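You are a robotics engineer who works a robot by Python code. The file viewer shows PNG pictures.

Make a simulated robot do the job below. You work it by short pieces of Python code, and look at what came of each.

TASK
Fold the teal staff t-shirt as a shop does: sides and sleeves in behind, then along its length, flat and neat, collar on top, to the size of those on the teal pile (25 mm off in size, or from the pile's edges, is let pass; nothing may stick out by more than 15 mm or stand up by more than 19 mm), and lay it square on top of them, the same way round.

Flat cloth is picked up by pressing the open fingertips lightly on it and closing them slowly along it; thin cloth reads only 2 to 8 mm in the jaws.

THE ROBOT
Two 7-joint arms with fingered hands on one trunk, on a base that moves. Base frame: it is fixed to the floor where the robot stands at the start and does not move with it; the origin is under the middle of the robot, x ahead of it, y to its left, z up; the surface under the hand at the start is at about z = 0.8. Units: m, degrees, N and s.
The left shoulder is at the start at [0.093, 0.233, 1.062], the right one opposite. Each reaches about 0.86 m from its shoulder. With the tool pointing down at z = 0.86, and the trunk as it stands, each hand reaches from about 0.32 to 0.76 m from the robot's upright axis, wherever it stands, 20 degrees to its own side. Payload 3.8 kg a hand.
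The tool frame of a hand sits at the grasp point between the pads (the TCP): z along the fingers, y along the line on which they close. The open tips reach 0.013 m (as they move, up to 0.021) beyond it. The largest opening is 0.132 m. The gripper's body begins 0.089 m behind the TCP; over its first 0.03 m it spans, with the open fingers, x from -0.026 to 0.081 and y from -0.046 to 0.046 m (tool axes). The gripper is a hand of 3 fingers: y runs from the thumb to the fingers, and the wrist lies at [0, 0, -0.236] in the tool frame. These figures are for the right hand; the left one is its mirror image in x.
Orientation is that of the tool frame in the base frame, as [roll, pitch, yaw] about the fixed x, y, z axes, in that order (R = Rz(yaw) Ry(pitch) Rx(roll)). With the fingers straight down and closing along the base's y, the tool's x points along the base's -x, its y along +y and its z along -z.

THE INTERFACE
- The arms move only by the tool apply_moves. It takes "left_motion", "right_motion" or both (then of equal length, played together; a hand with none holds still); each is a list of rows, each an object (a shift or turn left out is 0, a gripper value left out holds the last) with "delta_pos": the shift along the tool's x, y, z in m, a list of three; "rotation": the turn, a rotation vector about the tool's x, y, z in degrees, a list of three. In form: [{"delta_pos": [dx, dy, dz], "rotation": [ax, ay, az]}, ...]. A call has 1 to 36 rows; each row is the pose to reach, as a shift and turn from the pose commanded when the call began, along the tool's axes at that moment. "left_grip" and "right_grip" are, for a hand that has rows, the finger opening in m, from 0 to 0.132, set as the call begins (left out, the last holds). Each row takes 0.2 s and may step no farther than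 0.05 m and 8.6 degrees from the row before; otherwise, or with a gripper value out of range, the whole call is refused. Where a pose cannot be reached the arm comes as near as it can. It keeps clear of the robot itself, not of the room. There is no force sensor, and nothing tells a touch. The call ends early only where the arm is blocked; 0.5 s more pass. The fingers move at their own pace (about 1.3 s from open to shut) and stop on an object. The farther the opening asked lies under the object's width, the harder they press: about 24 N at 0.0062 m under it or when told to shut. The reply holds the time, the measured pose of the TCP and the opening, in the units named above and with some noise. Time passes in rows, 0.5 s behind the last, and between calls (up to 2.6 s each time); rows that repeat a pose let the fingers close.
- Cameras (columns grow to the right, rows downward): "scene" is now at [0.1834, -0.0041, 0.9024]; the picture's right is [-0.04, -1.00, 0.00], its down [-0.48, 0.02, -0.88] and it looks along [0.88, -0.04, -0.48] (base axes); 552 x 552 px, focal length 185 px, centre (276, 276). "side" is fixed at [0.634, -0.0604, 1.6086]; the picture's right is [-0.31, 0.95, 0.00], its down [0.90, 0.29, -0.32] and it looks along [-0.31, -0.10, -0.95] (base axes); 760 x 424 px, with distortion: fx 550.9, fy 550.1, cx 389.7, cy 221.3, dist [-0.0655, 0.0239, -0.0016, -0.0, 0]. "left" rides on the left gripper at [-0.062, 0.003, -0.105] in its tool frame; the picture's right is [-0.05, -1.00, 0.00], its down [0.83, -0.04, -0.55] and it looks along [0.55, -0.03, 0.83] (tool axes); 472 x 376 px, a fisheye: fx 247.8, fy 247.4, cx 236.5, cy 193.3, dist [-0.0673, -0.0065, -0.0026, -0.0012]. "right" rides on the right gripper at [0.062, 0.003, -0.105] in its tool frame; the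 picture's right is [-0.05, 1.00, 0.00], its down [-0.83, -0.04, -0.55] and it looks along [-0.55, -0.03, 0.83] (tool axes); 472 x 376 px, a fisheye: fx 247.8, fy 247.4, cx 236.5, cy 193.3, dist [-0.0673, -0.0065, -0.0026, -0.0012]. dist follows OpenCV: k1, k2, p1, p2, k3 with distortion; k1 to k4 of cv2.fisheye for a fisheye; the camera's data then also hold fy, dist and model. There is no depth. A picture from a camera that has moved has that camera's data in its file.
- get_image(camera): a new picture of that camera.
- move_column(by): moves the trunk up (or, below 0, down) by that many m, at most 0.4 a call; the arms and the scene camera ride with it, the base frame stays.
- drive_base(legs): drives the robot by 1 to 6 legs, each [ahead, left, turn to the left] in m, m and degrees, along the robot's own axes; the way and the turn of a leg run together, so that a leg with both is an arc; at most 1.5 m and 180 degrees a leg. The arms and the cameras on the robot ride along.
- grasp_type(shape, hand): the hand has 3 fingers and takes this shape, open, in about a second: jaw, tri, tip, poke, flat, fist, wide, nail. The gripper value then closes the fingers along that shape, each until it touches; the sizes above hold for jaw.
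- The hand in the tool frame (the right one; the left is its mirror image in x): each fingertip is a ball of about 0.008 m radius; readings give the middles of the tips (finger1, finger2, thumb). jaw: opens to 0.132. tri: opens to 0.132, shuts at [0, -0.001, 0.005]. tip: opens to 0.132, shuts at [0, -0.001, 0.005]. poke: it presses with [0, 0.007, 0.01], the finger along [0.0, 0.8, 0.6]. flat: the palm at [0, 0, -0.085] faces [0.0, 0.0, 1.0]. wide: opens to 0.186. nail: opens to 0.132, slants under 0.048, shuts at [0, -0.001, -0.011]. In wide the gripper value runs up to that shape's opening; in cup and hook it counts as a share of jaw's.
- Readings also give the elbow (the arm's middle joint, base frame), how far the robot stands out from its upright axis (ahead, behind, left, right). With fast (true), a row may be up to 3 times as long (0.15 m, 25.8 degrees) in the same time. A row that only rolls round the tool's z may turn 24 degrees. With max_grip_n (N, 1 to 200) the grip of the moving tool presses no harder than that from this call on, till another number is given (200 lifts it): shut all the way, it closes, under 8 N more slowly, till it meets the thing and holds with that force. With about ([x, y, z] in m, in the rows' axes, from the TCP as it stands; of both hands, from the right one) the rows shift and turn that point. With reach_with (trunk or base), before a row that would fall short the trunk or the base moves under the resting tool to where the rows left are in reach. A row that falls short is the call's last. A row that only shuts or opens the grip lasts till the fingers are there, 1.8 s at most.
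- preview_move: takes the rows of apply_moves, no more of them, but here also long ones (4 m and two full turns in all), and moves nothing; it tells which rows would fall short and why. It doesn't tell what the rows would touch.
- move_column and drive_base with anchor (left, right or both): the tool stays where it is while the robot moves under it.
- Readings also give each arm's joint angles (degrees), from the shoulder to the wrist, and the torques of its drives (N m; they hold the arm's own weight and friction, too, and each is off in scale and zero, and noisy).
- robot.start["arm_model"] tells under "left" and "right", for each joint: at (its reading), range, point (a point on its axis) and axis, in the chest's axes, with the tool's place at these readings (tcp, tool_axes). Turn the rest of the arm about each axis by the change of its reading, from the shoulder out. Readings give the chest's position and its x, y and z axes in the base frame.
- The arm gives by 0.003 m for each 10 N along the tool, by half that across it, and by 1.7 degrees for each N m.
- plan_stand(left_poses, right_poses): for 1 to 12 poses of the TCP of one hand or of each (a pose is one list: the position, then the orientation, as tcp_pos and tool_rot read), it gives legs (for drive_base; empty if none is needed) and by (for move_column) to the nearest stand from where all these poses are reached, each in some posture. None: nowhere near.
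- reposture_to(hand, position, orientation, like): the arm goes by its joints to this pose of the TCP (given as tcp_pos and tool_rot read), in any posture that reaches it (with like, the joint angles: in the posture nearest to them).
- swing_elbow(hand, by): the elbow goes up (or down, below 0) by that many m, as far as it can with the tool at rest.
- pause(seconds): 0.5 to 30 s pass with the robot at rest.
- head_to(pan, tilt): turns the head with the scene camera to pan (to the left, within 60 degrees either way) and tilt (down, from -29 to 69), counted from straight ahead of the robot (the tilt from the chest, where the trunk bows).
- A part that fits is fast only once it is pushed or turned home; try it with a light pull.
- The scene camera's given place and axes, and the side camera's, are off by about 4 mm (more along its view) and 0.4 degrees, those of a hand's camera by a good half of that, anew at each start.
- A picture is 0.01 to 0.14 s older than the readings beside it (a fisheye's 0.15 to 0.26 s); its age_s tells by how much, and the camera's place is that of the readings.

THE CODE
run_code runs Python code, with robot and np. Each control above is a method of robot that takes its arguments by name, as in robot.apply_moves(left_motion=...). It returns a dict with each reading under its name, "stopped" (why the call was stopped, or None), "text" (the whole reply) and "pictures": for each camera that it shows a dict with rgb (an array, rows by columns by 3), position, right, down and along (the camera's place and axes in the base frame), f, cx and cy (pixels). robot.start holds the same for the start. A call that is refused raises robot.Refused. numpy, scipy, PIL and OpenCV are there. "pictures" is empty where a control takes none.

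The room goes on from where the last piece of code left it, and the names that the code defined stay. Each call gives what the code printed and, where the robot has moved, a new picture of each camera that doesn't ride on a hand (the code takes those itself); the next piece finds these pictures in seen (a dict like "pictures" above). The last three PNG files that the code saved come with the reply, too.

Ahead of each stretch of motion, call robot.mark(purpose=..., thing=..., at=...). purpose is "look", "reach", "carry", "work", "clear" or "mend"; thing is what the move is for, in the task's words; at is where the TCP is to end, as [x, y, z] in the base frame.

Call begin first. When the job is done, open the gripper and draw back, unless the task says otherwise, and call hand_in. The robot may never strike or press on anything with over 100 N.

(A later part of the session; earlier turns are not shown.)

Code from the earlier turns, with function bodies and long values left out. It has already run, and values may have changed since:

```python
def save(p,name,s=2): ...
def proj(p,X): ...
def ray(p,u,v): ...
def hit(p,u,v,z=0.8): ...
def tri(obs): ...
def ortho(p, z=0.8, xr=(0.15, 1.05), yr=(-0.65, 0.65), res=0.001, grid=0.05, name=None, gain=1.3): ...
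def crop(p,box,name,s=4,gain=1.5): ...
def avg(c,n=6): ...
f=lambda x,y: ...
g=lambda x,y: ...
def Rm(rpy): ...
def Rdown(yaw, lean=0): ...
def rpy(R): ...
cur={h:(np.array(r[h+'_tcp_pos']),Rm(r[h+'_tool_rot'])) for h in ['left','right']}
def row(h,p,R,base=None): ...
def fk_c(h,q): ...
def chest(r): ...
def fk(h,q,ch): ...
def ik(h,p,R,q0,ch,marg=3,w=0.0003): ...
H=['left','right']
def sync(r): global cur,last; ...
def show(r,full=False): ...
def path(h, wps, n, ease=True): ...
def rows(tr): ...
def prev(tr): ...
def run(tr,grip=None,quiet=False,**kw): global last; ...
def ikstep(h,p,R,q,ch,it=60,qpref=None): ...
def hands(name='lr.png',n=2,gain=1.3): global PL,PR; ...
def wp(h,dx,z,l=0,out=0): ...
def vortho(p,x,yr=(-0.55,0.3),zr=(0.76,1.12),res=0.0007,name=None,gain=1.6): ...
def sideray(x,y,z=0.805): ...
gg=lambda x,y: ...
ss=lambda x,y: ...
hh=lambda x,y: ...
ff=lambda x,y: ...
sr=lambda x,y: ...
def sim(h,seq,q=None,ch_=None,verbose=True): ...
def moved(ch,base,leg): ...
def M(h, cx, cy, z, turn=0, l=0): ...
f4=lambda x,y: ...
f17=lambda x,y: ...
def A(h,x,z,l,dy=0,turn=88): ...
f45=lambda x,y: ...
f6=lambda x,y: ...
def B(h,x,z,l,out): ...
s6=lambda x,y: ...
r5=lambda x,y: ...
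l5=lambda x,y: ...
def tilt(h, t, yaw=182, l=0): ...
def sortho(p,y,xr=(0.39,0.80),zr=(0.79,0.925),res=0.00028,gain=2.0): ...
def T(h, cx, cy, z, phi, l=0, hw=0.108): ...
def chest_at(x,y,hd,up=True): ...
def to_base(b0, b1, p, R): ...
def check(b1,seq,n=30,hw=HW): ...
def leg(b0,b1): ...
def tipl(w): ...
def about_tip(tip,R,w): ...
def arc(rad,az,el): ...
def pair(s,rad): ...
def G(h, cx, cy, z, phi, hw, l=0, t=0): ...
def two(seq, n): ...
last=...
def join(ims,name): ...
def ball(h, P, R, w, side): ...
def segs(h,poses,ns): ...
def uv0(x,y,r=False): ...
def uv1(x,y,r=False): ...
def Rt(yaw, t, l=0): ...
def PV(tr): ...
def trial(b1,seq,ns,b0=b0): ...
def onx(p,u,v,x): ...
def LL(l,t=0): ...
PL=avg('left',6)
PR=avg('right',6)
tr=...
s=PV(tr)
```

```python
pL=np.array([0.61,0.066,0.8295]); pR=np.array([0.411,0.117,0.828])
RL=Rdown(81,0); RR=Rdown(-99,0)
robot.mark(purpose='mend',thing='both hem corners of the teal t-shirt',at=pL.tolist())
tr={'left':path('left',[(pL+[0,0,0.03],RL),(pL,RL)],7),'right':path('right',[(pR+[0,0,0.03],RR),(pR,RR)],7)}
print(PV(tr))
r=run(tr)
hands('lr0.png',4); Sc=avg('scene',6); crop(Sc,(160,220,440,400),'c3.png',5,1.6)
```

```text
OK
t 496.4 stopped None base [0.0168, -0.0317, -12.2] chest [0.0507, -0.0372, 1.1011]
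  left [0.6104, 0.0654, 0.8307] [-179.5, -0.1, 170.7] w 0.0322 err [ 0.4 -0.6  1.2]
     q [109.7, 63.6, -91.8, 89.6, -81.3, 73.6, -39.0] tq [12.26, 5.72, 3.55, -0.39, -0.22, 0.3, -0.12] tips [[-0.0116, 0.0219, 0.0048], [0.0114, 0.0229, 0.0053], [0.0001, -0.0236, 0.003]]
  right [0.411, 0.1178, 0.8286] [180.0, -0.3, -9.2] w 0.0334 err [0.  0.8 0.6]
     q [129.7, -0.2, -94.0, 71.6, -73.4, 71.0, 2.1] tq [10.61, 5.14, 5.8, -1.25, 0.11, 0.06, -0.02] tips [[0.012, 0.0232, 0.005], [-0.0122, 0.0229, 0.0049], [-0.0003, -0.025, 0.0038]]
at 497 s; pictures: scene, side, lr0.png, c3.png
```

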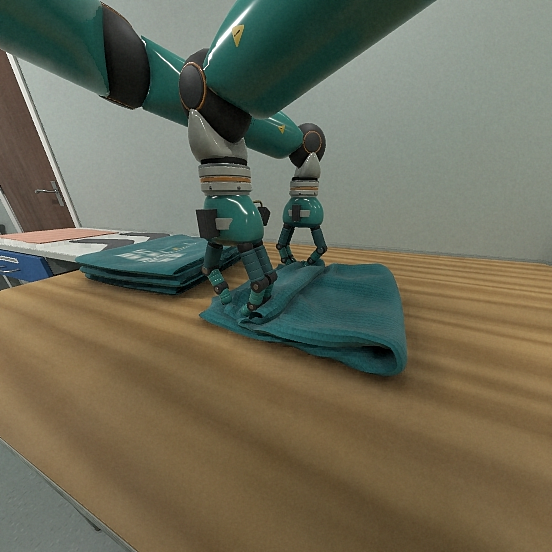

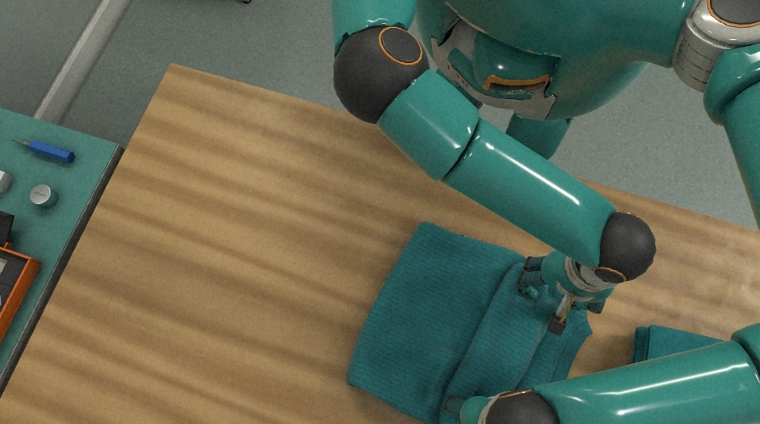

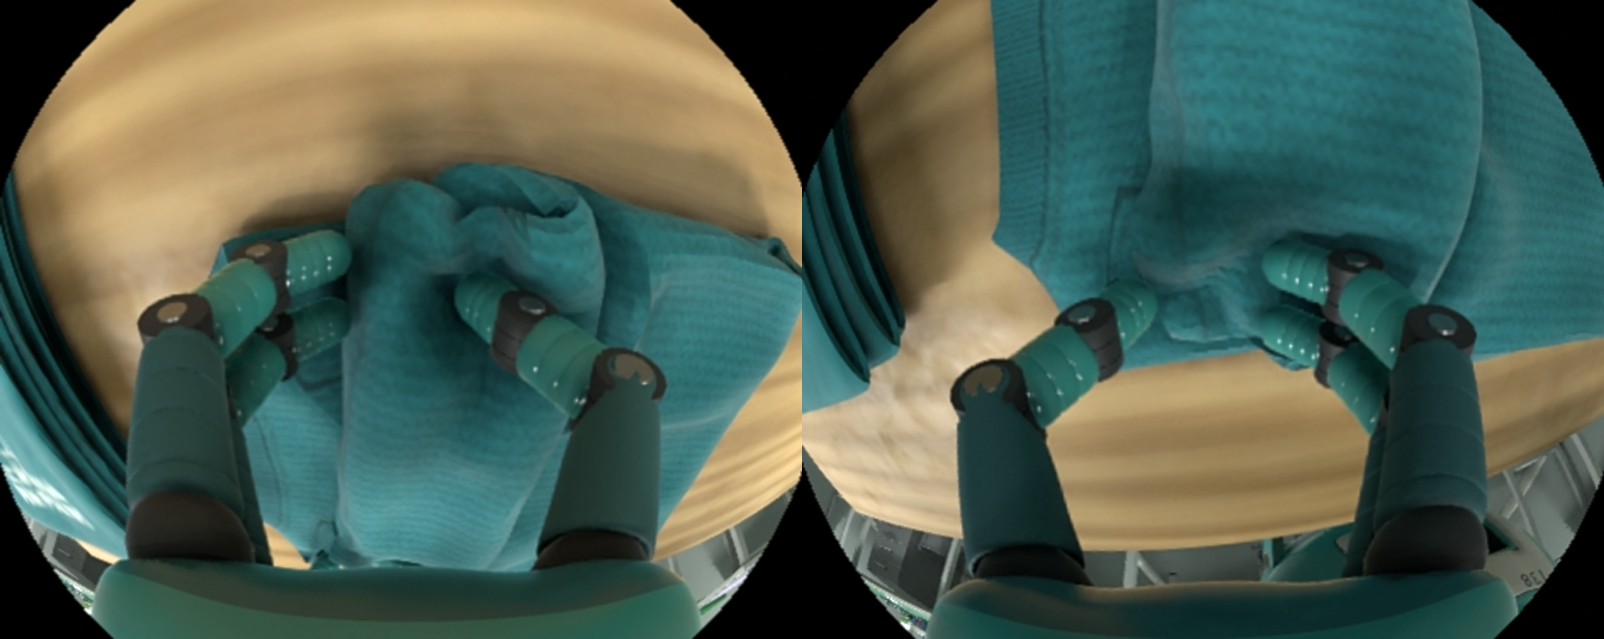

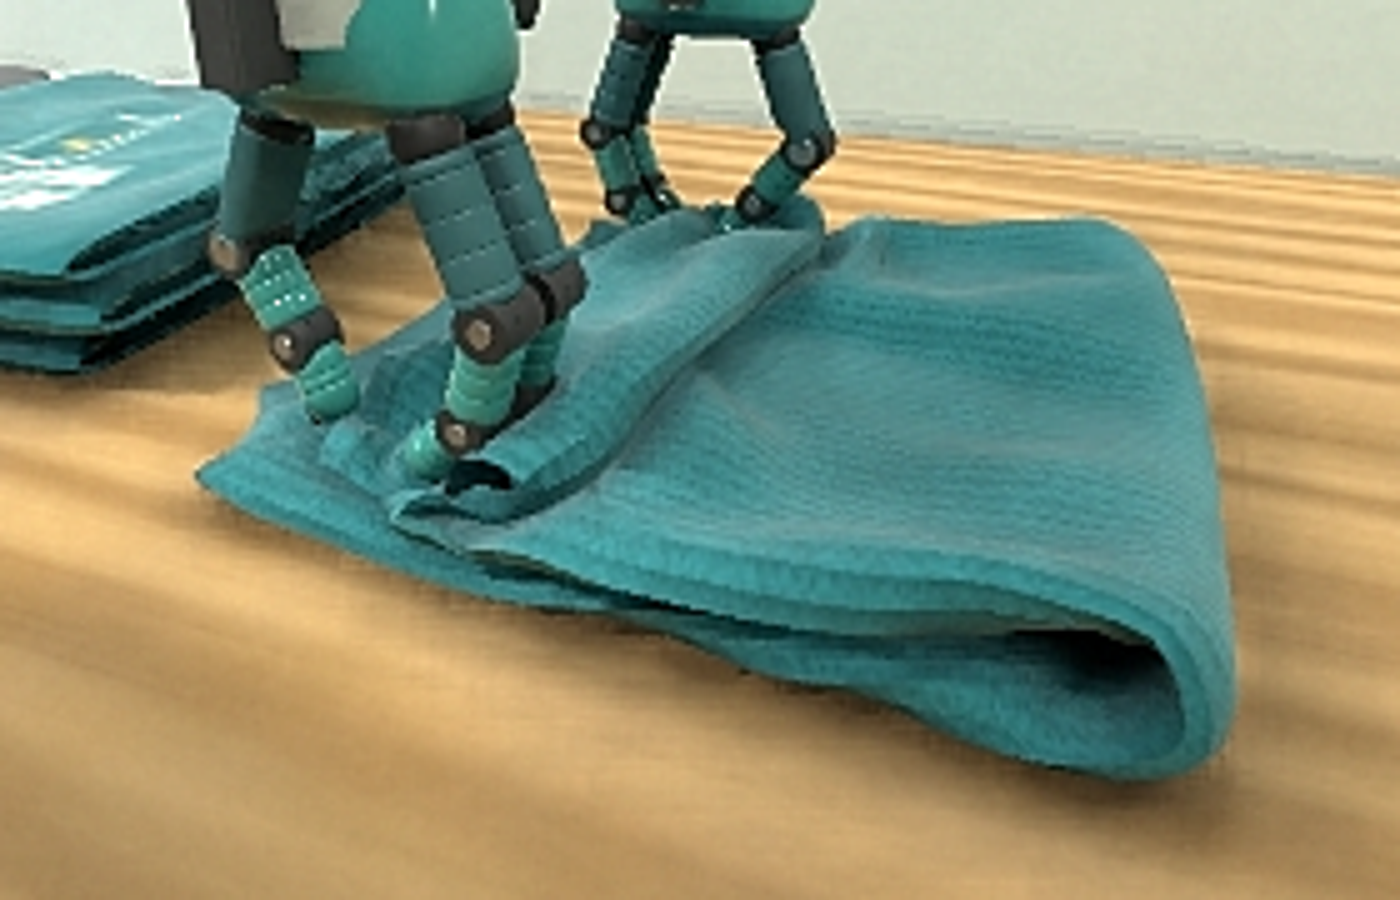

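```python
RL2=Rdown(81,-6); RR2=Rdown(-99,8)
qL=pL+[0,-0.004,-0.002]; qR=pR+[0,-0.004,-0.003]
r=run({'left':path('left',[(qL,RL2)],2),'right':path('right',[(qR,RR2)],2)},quiet=True)
r=run({h:[cur[h]]*5 for h in H},grip=0,max_grip_n=7.5)
r=run({'left':path('left',[(qL+[0,0,0.002],RL2)],2),'right':path('right',[(qR+[0,0,0.002],RR2)],2)},grip=0,max_grip_n=9.5,quiet=True)
robot.mark(purpose='mend',thing='hem half of the teal t-shirt',at=[0.608,0.07,0.89])
r=run({'left':path('left',[((0.608,0.072,0.89),Rdown(82,-6))],5),'right':path('right',[((0.409,0.108,0.89),Rdown(-98,6))],5)})
hands('lr0.png',4); Sc=avg('scene',6); crop(Sc,(160,200,440,400),'c3.png',5,1.6)
```

```text
t 499.2 stopped None base [0.0168, -0.0317, -12.2] chest [0.0509, -0.0372, 1.101]
  left [0.6103, 0.0616, 0.8273] [-173.9, 0.2, 170.7] w 0.015 err [ 0.3 -0.4 -0.2]
     q [107.2, 65.9, -89.6, 90.1, -78.9, 69.7, -42.0] tq [13.25, 5.54, 4.3, 0.03, -0.09, 0.25, -0.09] tips [[-0.0124, 0.0109, 0.0042], [0.0123, 0.0119, 0.0043], [0.0003, -0.0132, 0.0021]]
  right [0.4109, 0.1139, 0.8248] [172.2, -0.1, -9.1] w 0.0 err [-0.1  0.9 -0.2]
     q [130.4, -6.3, -95.1, 62.1, -70.7, 79.0, -1.6] tq [10.69, 6.53, 5.59, -1.23, 0.0, -0.13, -0.03] tips [[0.0121, 0.0092, 0.0064], [-0.0119, 0.0079, 0.006], [0.0004, -0.0124, 0.0048]]
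t 501.5 stopped None base [0.0168, -0.0317, -12.2] chest [0.0512, -0.0371, 1.101]
  left [0.609, 0.0723, 0.8899] [-174.0, 0.3, 171.7] w 0.0083 err [ 1.   0.3 -0.1]
     q [111.9, 69.9, -86.7, 91.9, -75.7, 76.5, -41.6] tq [14.76, 4.83, 5.61, -0.65, 0.09, 0.12, -0.1] tips [[-0.0117, 0.0092, 0.0035], [0.0123, 0.0089, 0.0036], [0.0004, -0.0114, 0.0034]]
  right [0.4085, 0.108, 0.8896] [173.9, 0.1, -8.1] w 0.0 err [-0.5  0.  -0.4]
     q [135.5, -0.2, -90.0, 67.9, -68.2, 82.1, -1.3] tq [11.73, 7.21, 6.88, -2.04, 0.07, 0.33, -0.1] tips [[0.0122, 0.0072, 0.0058], [-0.0114, 0.0027, 0.0049], [0.0004, -0.0092, 0.0039]]
at 502 s; pictures: scene, side, lr0.png, c3.png
```

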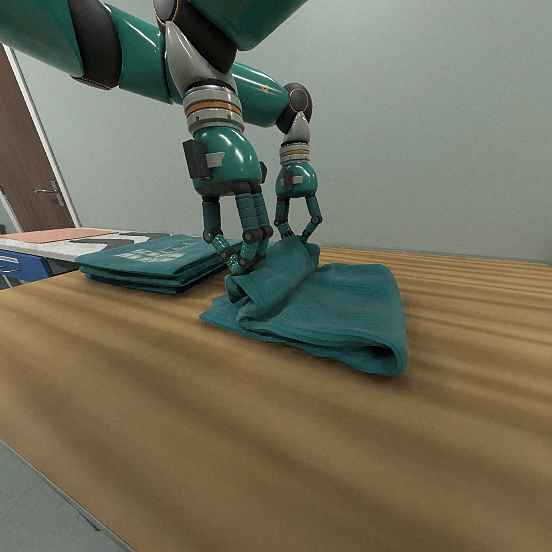

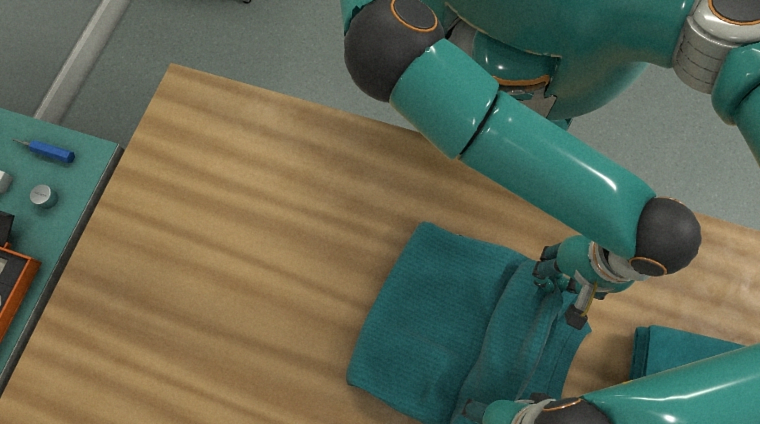

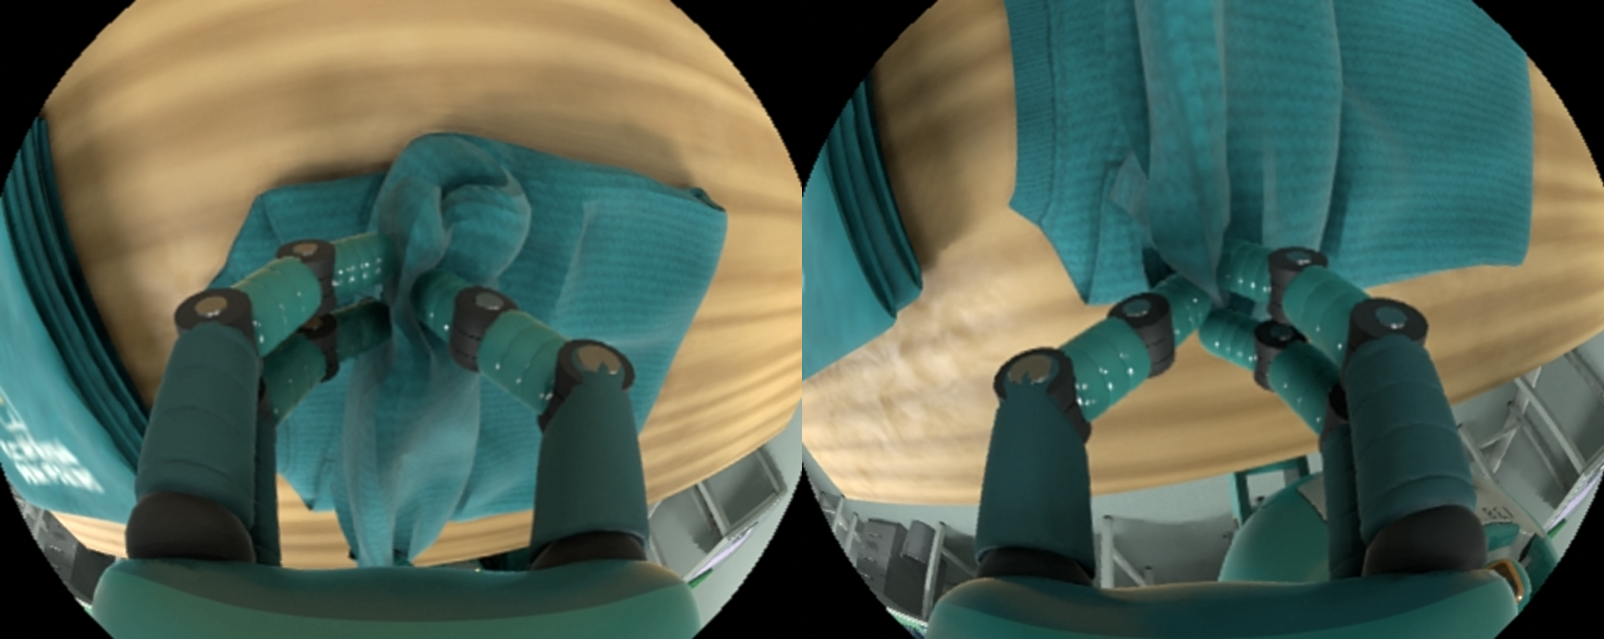

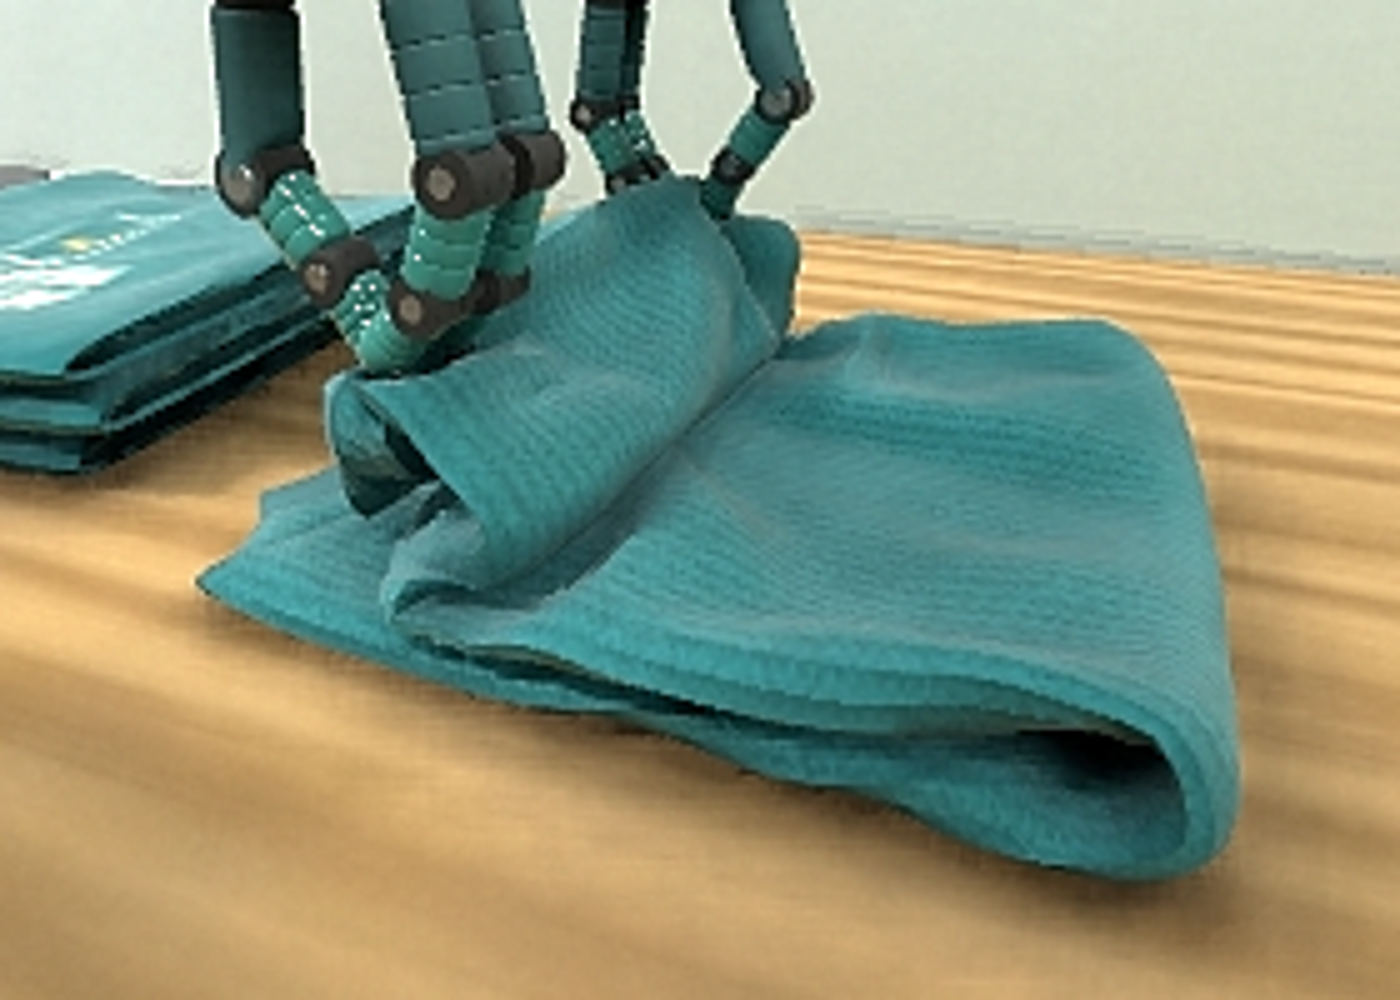

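```python
robot.mark(purpose='mend',thing='hem half of the teal t-shirt',at=[0.58,-0.15,1.10])
tr=two([(0.505,0.055,1.0,-9,0.101,*LL(6)),(0.497,-0.02,1.085,-8,0.101,*LL(8)),(0.485,-0.135,1.108,-7,0.101,*LL(10))],11)
s=PV(tr); print(s)
if s=='OK':
    r=run(tr)
    Sc=avg('scene',6)
    crop(Sc,(170,20,520,420),'c3.png',2.6,1.6)
    hands('lr.png',4)
```

```text
OK
t 504.5 stopped None base [0.0168, -0.0317, -12.2] chest [0.0514, -0.0371, 1.1]
  left [0.5848, -0.1483, 1.1083] [-169.9, 0.2, 173.2] w 0.0068 err [-0.4 -1.   0.3]
     q [136.2, 37.6, -80.0, 55.9, -64.2, 96.5, -33.2] tq [17.95, 6.02, 4.12, -0.77, 0.02, -0.15, -0.07] tips [[-0.0117, 0.0092, 0.0035], [0.0119, 0.0092, 0.0046], [0.0004, -0.0114, 0.0034]]
  right [0.3848, -0.1244, 1.1093] [170.0, 0.0, -7.0] w 0.0 err [ 0.  -1.7  1.3]
     q [146.1, 43.7, -78.8, 98.0, -55.7, 103.4, -7.6] tq [11.65, 3.76, 6.54, -2.46, 0.06, 0.42, 0.01] tips [[0.0122, 0.0072, 0.0058], [-0.0116, 0.0004, 0.0033], [-0.0003, -0.0072, 0.0047]]
at 505 s; pictures: scene, side, c3.png, lr.png
```

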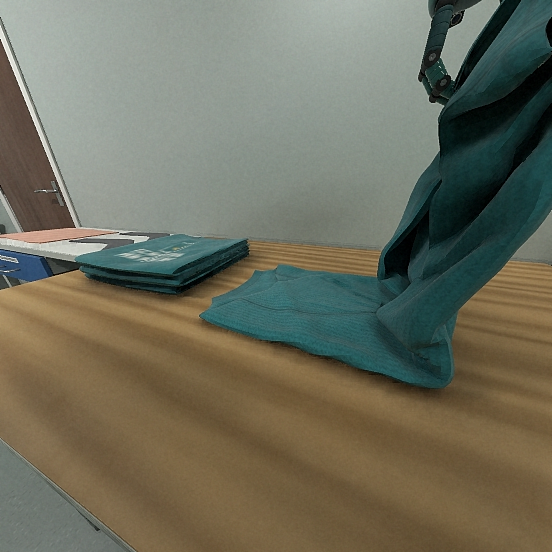

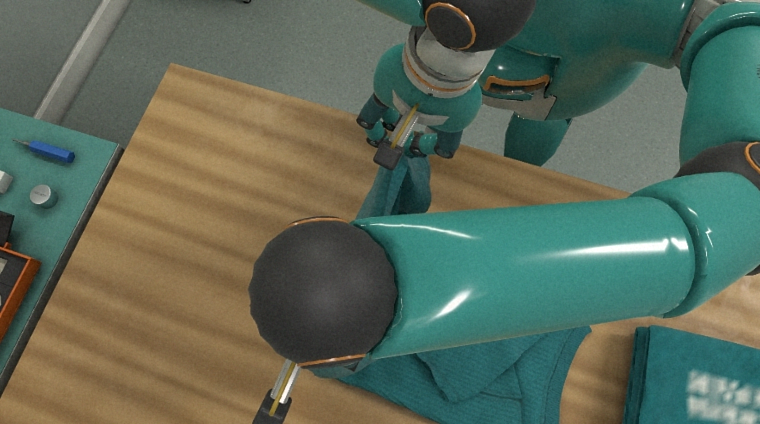

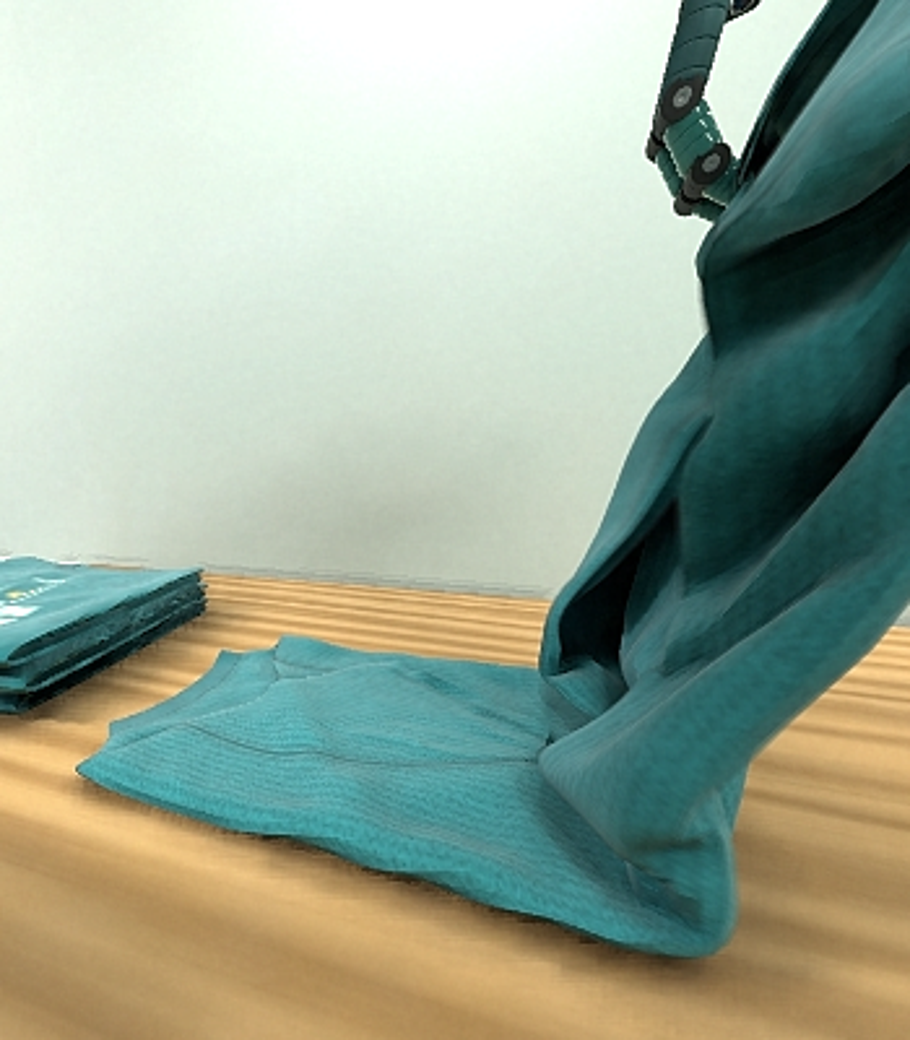

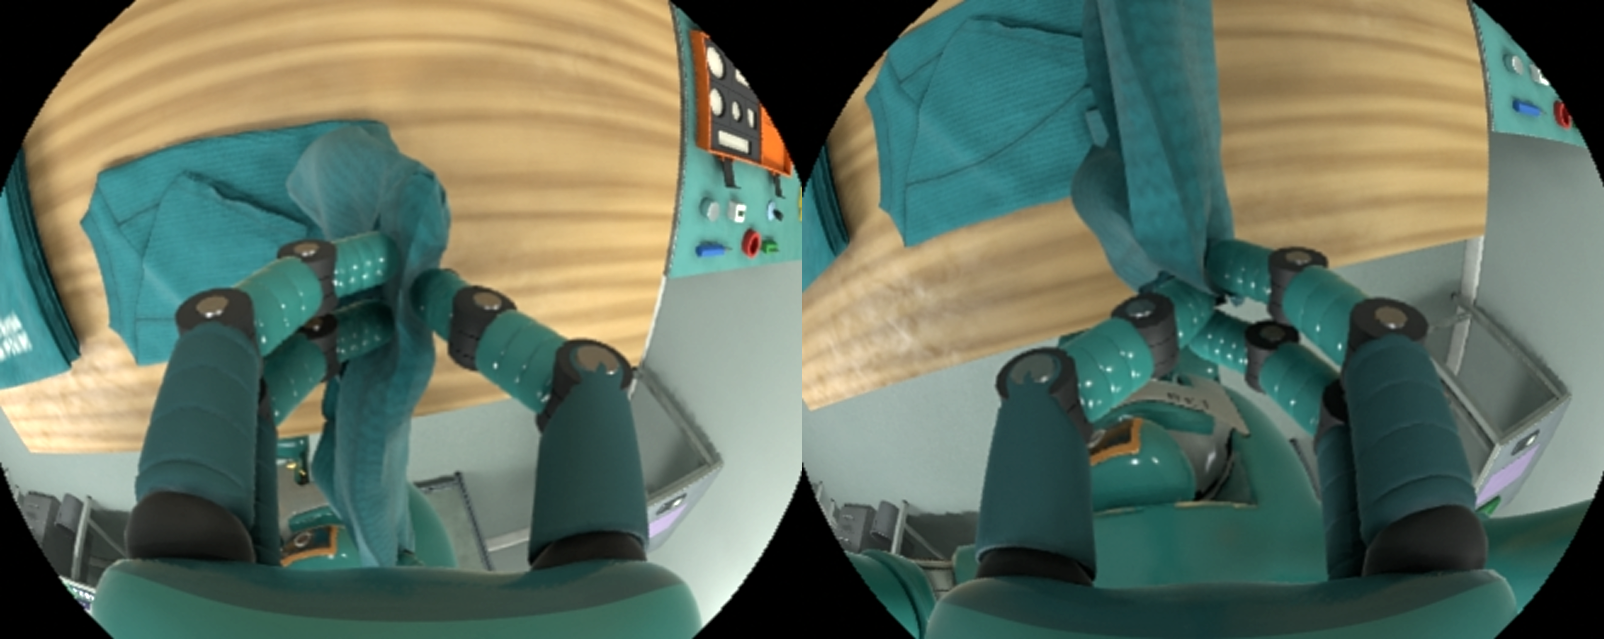

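```python
b0=last['robot x, y, heading']
for b1 in ([-0.02,-0.33,-16],[-0.035,-0.34,-16],[-0.02,-0.30,-20]):
    seq=[(0.485,-0.135,1.108,-7,0.101,*LL(10)),(0.475,-0.22,1.085,-6,0.101,*LL(5)),(0.46,-0.36,0.965,-6,0.101,*LL(-8)),(0.447,-0.47,0.86,-6,0.101,*LL(-15)),(0.445,-0.495,0.835,-6,0.101,*LL(-15))]
    print(b1,trial(b1,seq,[8,3,5,4,2],b0))
```

```text
[-0.02, -0.33, -16] right hand would fall short: row 7, 8, 9 (row 7: joint 6 at its end (1 is at the shoulder); short by 0.017 m and 0.0 degrees; another posture of the arm reaches the last pose; with reach_with the robot looks for a place from which the rows are in reach)
[-0.035, -0.34, -16] right hand would fall short: row 7, 8, 9 (row 7: joint 6 at its end (1 is at the shoulder); short by 0.035 m and 0.0 degrees; another posture of the arm reaches the last pose; with reach_with the robot looks for a place from which the rows are in reach)
[-0.02, -0.3, -20] right hand would fall short: row 7, 8, 9 (row 7: joint 6 at its end (1 is at the shoulder); short by 0.004 m and 0.0 degrees; another posture of the arm reaches the last pose; with reach_with the robot looks for a place from which the rows are in reach)
at 506 s; pictures: scene, side
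```

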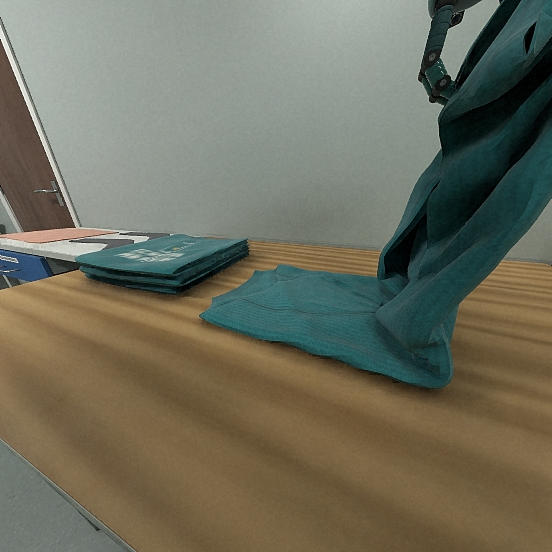

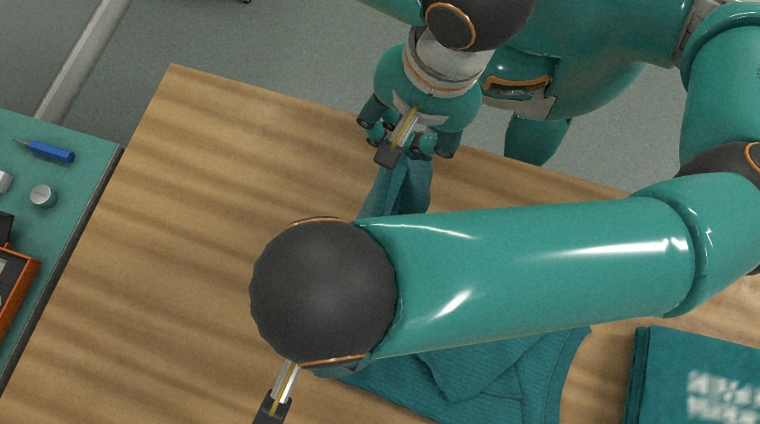

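```python
top=(0.478,-0.185,1.095,-6,0.101,*LL(-6))
print(trial(b0,[top],[4],b0))
for b1 in ([-0.02,-0.32,-14],[-0.02,-0.33,-16]):
    seq=[top,(0.46,-0.36,0.955,-6,0.101,*LL(-12)),(0.447,-0.47,0.86,-6,0.101,*LL(-18)),(0.445,-0.495,0.835,-6,0.101,*LL(-18))]
    print(b1,trial(b1,seq,[8,6,4,2],b0))
```

```text
left hand would fall short: row 4 (row 4: the arm is stretched; short by 0.004 m and 1.0 degrees; no clear posture reaches the last pose from here; it does with the base 0.1 m ahead and 0.0 to the left; it does with the tool turned by [-2.0, -15.0, -2.0] degrees about the base axes; with reach_with the robot looks for a place from which the rows are in reach)
[-0.02, -0.32, -14] left hand would fall short: row 20 (row 20: the arm is stretched; short by 0.018 m and 0.0 degrees; no clear posture reaches the last pose from here; it does with the base 0.1 m ahead and 0.0 to the left; it does with the tool turned by [-11.0, -9.0, -3.0] degrees about the base axes; with reach_with the robot looks for a place from which the rows are in reach)
[-0.02, -0.33, -16] OK
at 506 s; pictures: scene, side
```

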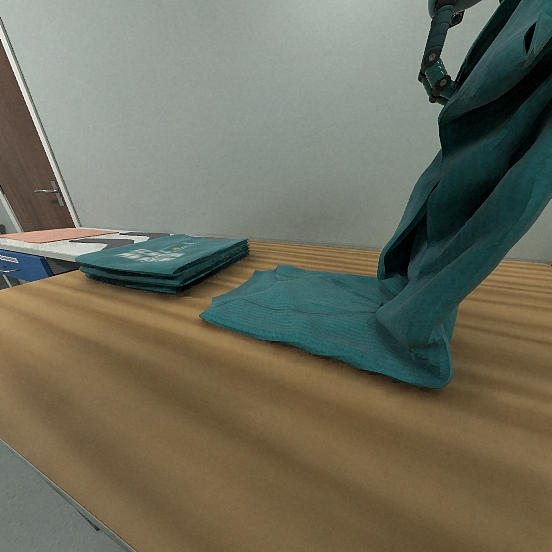

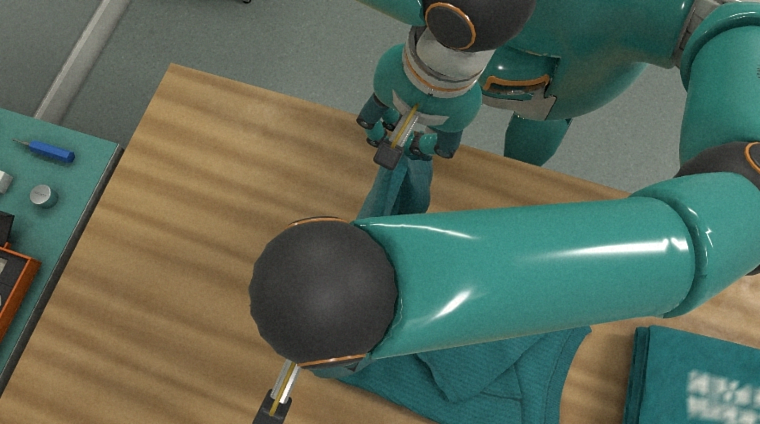

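```python
b1=[-0.02,-0.335,-16]
seq=[(0.477,-0.205,1.108,-7,0.101,*LL(10)),(0.46,-0.36,0.96,-6,0.101,*LL(-10)),(0.447,-0.47,0.865,-6,0.101,*LL(-18))]
s=trial(b1,seq,[8,6,4],b0); print(s)
if s=='OK':
    robot.mark(purpose='mend',thing='hem half of the teal t-shirt, laid back to close its flaps',at=[0.55,-0.44,0.90])
    r=robot.drive_base(legs=[leg(b0,[b0[0]-0.008,b0[1]-0.07,b0[2]])]); sync(r)
    b0=r['robot x, y, heading']
    r=robot.drive_base(legs=[leg(b0,b1)],anchor='both'); sync(r); show(r)
    r=robot.head_to(pan=5,tilt=22)
    tr=two([(0.468,-0.29,1.03,-6,0.101,*LL(2)),(0.46,-0.36,0.96,-6,0.101,*LL(-8)),(0.452,-0.43,0.90,-6,0.101,*LL(-15))],11)
    s=PV(tr); print(s)
    if s=='OK':
        r=run(tr)
        Sc=avg('scene',5); crop(Sc,(0,150,552,450),'c3.png',2.6,1.5)
        hands('lr.png',3)
```

```text
OK
t 513.0 stopped None base [-0.0199, -0.337, -16.4] chest [0.0112, -0.3485, 1.1001]
  left [0.577, -0.2205, 1.1082] [-169.9, 0.2, 173.1] w 0.0068 err [0. 0. 0.]
     q [129.1, 77.6, -78.1, 79.3, -64.2, 101.7, -45.4] tq [13.46, 1.64, 5.2, -0.52, 0.11, -0.03, -0.01] tips [[-0.0117, 0.0092, 0.0035], [0.0119, 0.0092, 0.0046], [0.0004, -0.0114, 0.0034]]
  right [0.3769, -0.1971, 1.1089] [170.0, -0.3, -7.3] w 0.0 err [0. 0. 0.]
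     q [159.1, -14.3, -79.6, 19.8, -59.3, 113.5, -28.4] tq [9.62, 12.4, 1.74, -1.97, -0.04, 0.2, 0.04] tips [[0.0122, 0.0072, 0.0058], [-0.0123, -0.0008, 0.003], [-0.0003, -0.0072, 0.0047]]
OK
t 517.0 stopped None base [-0.0198, -0.3371, -16.4] chest [0.0106, -0.348, 1.1016]
  left [0.5525, -0.4404, 0.8996] [165.1, 0.0, 174.1] w 0.0065 err [ 0.1  0.2 -0.4]
     q [121.8, 31.0, -91.7, 62.5, -79.5, 95.0, -24.1] tq [18.77, 6.24, 4.4, -0.83, -0.17, 0.21, 0.0] tips [[-0.0121, 0.0095, 0.0055], [0.0119, 0.0092, 0.0046], [0.0001, -0.01, 0.0029]]
  right [0.3517, -0.4192, 0.8994] [-165.1, -0.1, -6.1] w 0.0 err [ 0.1  0.2 -0.6]
     q [120.2, 48.6, -85.2, 118.0, -79.9, 64.1, -6.6] tq [12.47, 4.12, 8.53, -0.62, 0.12, -0.04, 0.01] tips [[0.0122, 0.0072, 0.0058], [-0.0123, -0.0008, 0.003], [-0.0003, -0.0072, 0.0047]]
at 518 s; pictures: scene, side, c3.png, lr.png
```

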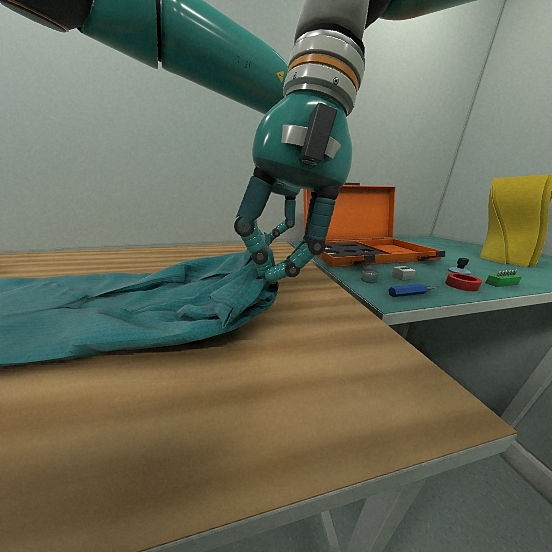

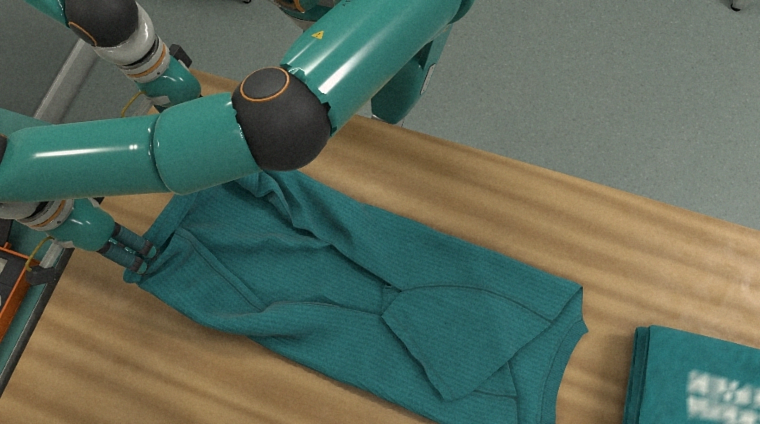

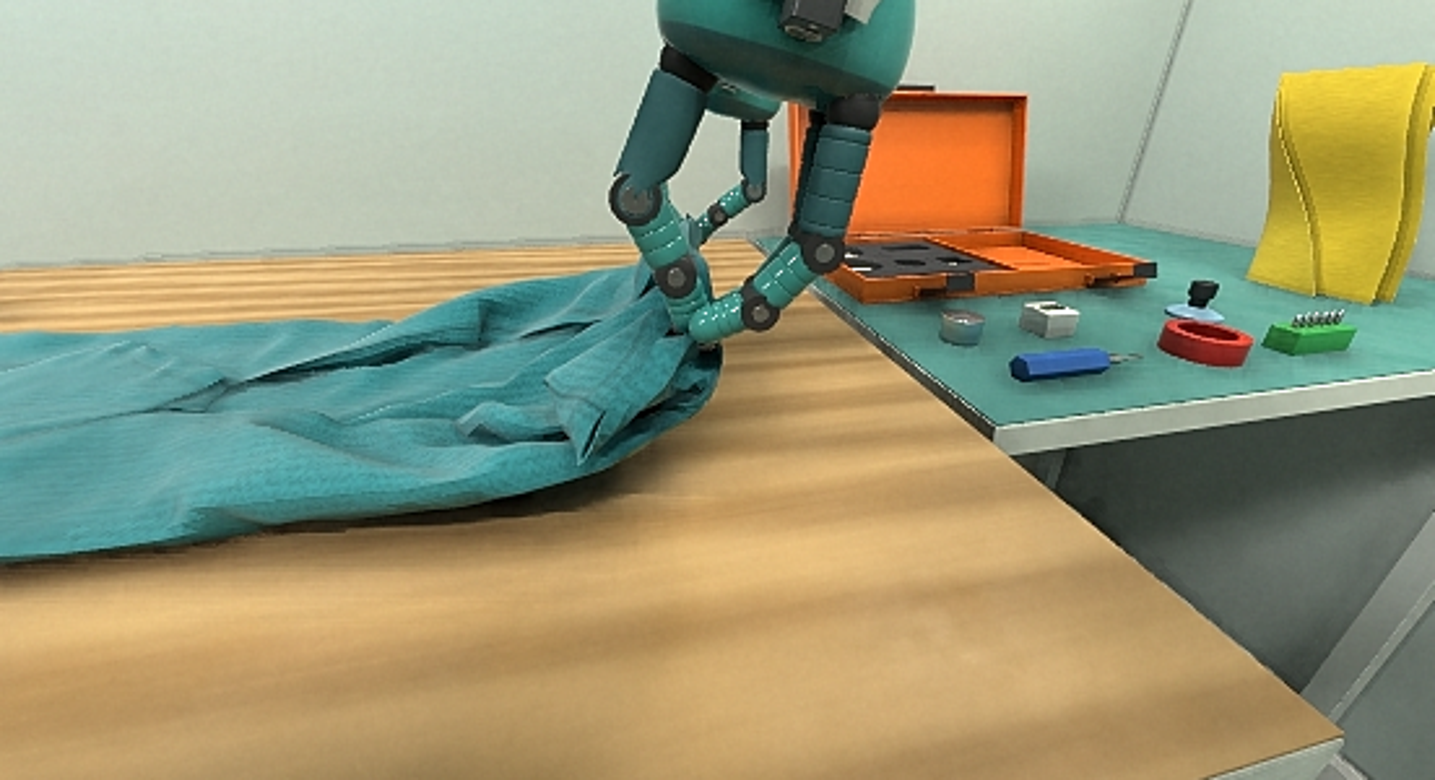

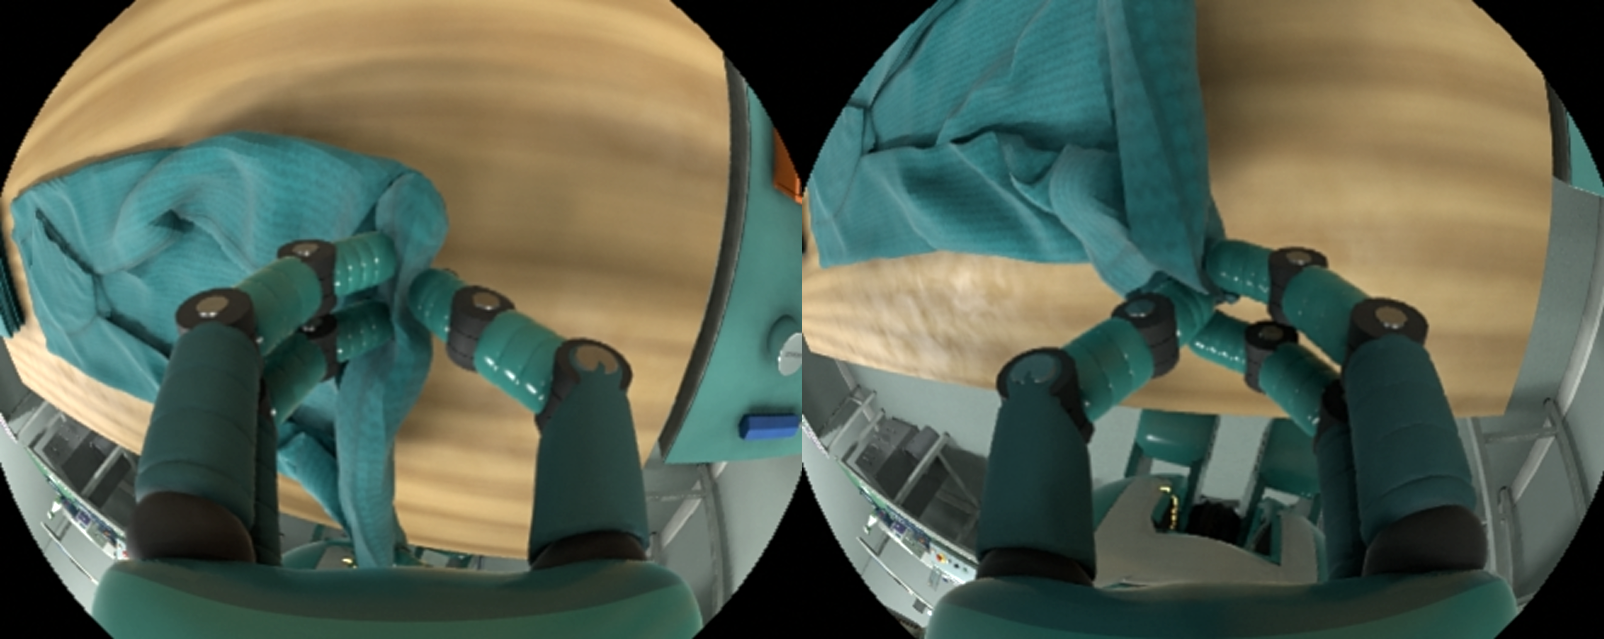

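```python
robot.mark(purpose='mend',thing='hem half of the teal t-shirt, laid back',at=[0.548,-0.50,0.83])
tr=two([(0.449,-0.47,0.86,-6,0.102,*LL(-15)),(0.447,-0.497,0.83,-6,0.102,*LL(-12))],6)
s=PV(tr); print(s)
if s=='OK':
    r=run(tr)
    robot.mark(purpose='clear',thing='hem of the teal t-shirt',at=[0.58,-0.40,0.92])
    r=run({h:[cur[h]]*2 for h in H},grip=0.032,quiet=True)
    tr={'left':path('left',[((0.548,-0.512,0.87),Rdown(84,8)),((0.555,-0.46,0.91),Rdown(84,0))],6),
        'right':path('right',[((0.346,-0.49,0.87),Rdown(-96,-8)),((0.35,-0.47,0.91),Rdown(-96,0))],6)}
    s=PV(tr); print(s)
    if s=='OK': r=run(tr)
    Sc=avg('scene',5); crop(Sc,(0,200,400,420),'c3.png',3.6,1.5)
    hands('lr.png',4)
    a=ortho(PL,0.81,(0.27,0.66),(-0.58,-0.1),0.0006,0.05,None,1.5)
    b=ortho(PR,0.81,(0.27,0.66),(-0.58,-0.1),0.0006,0.05,None,1.5)
    join([a,b],'ol.png')
```

```text
OK
t 519.4 stopped None base [-0.0198, -0.337, -16.4] chest [0.0108, -0.3479, 1.1011]
  left [0.5484, -0.5076, 0.83] [168.0, 0.2, 174.2] w 0.0065 err [-0.   0.1  0. ]
     q [116.7, 16.1, -92.2, 43.6, -81.7, 89.4, -28.2] tq [19.48, 6.1, 3.56, -0.84, -0.14, 0.06, 0.01] tips [[-0.0121, 0.0095, 0.0055], [0.0119, 0.0092, 0.0046], [0.0001, -0.01, 0.0029]]
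  right [0.3457, -0.4857, 0.8296] [-168.0, 0.2, -6.1] w 0.0 err [ 0.1  0.6 -0.4]
     q [113.4, 55.2, -92.1, 120.8, -87.7, 60.7, -11.7] tq [12.08, 3.7, 7.66, -0.31, 0.06, 0.07, 0.0] tips [[0.0122, 0.0072, 0.0058], [-0.0123, -0.0008, 0.003], [-0.0003, -0.0072, 0.0047]]
OK
t 522.2 stopped None base [-0.0198, -0.337, -16.4] chest [0.0104, -0.3479, 1.1013]
  left [0.5545, -0.4598, 0.9101] [-179.9, 0.3, 174.1] w 0.0324 err [-0.5  0.2  0.1]
     q [119.2, 38.9, -85.3, 70.3, -78.1, 85.3, -23.4] tq [17.5, 5.01, 4.99, -0.83, 0.11, 0.2, -0.1] tips [[-0.0115, 0.0239, 0.0048], [0.0115, 0.0244, 0.0057], [-0.0004, -0.0246, 0.0041]]
  right [0.3499, -0.4695, 0.9097] [179.9, 0.0, -6.0] w 0.0321 err [-0.1  0.5 -0.3]
     q [126.6, 47.6, -89.1, 115.9, -76.6, 76.1, -7.6] tq [11.73, 4.19, 8.26, -1.3, 0.08, 0.12, -0.09] tips [[0.0125, 0.0239, 0.0055], [-0.0125, 0.0235, 0.0047], [0.0001, -0.026, 0.0037]]
at 522 s; pictures: scene, side, c3.png, lr.png, ol.png
```

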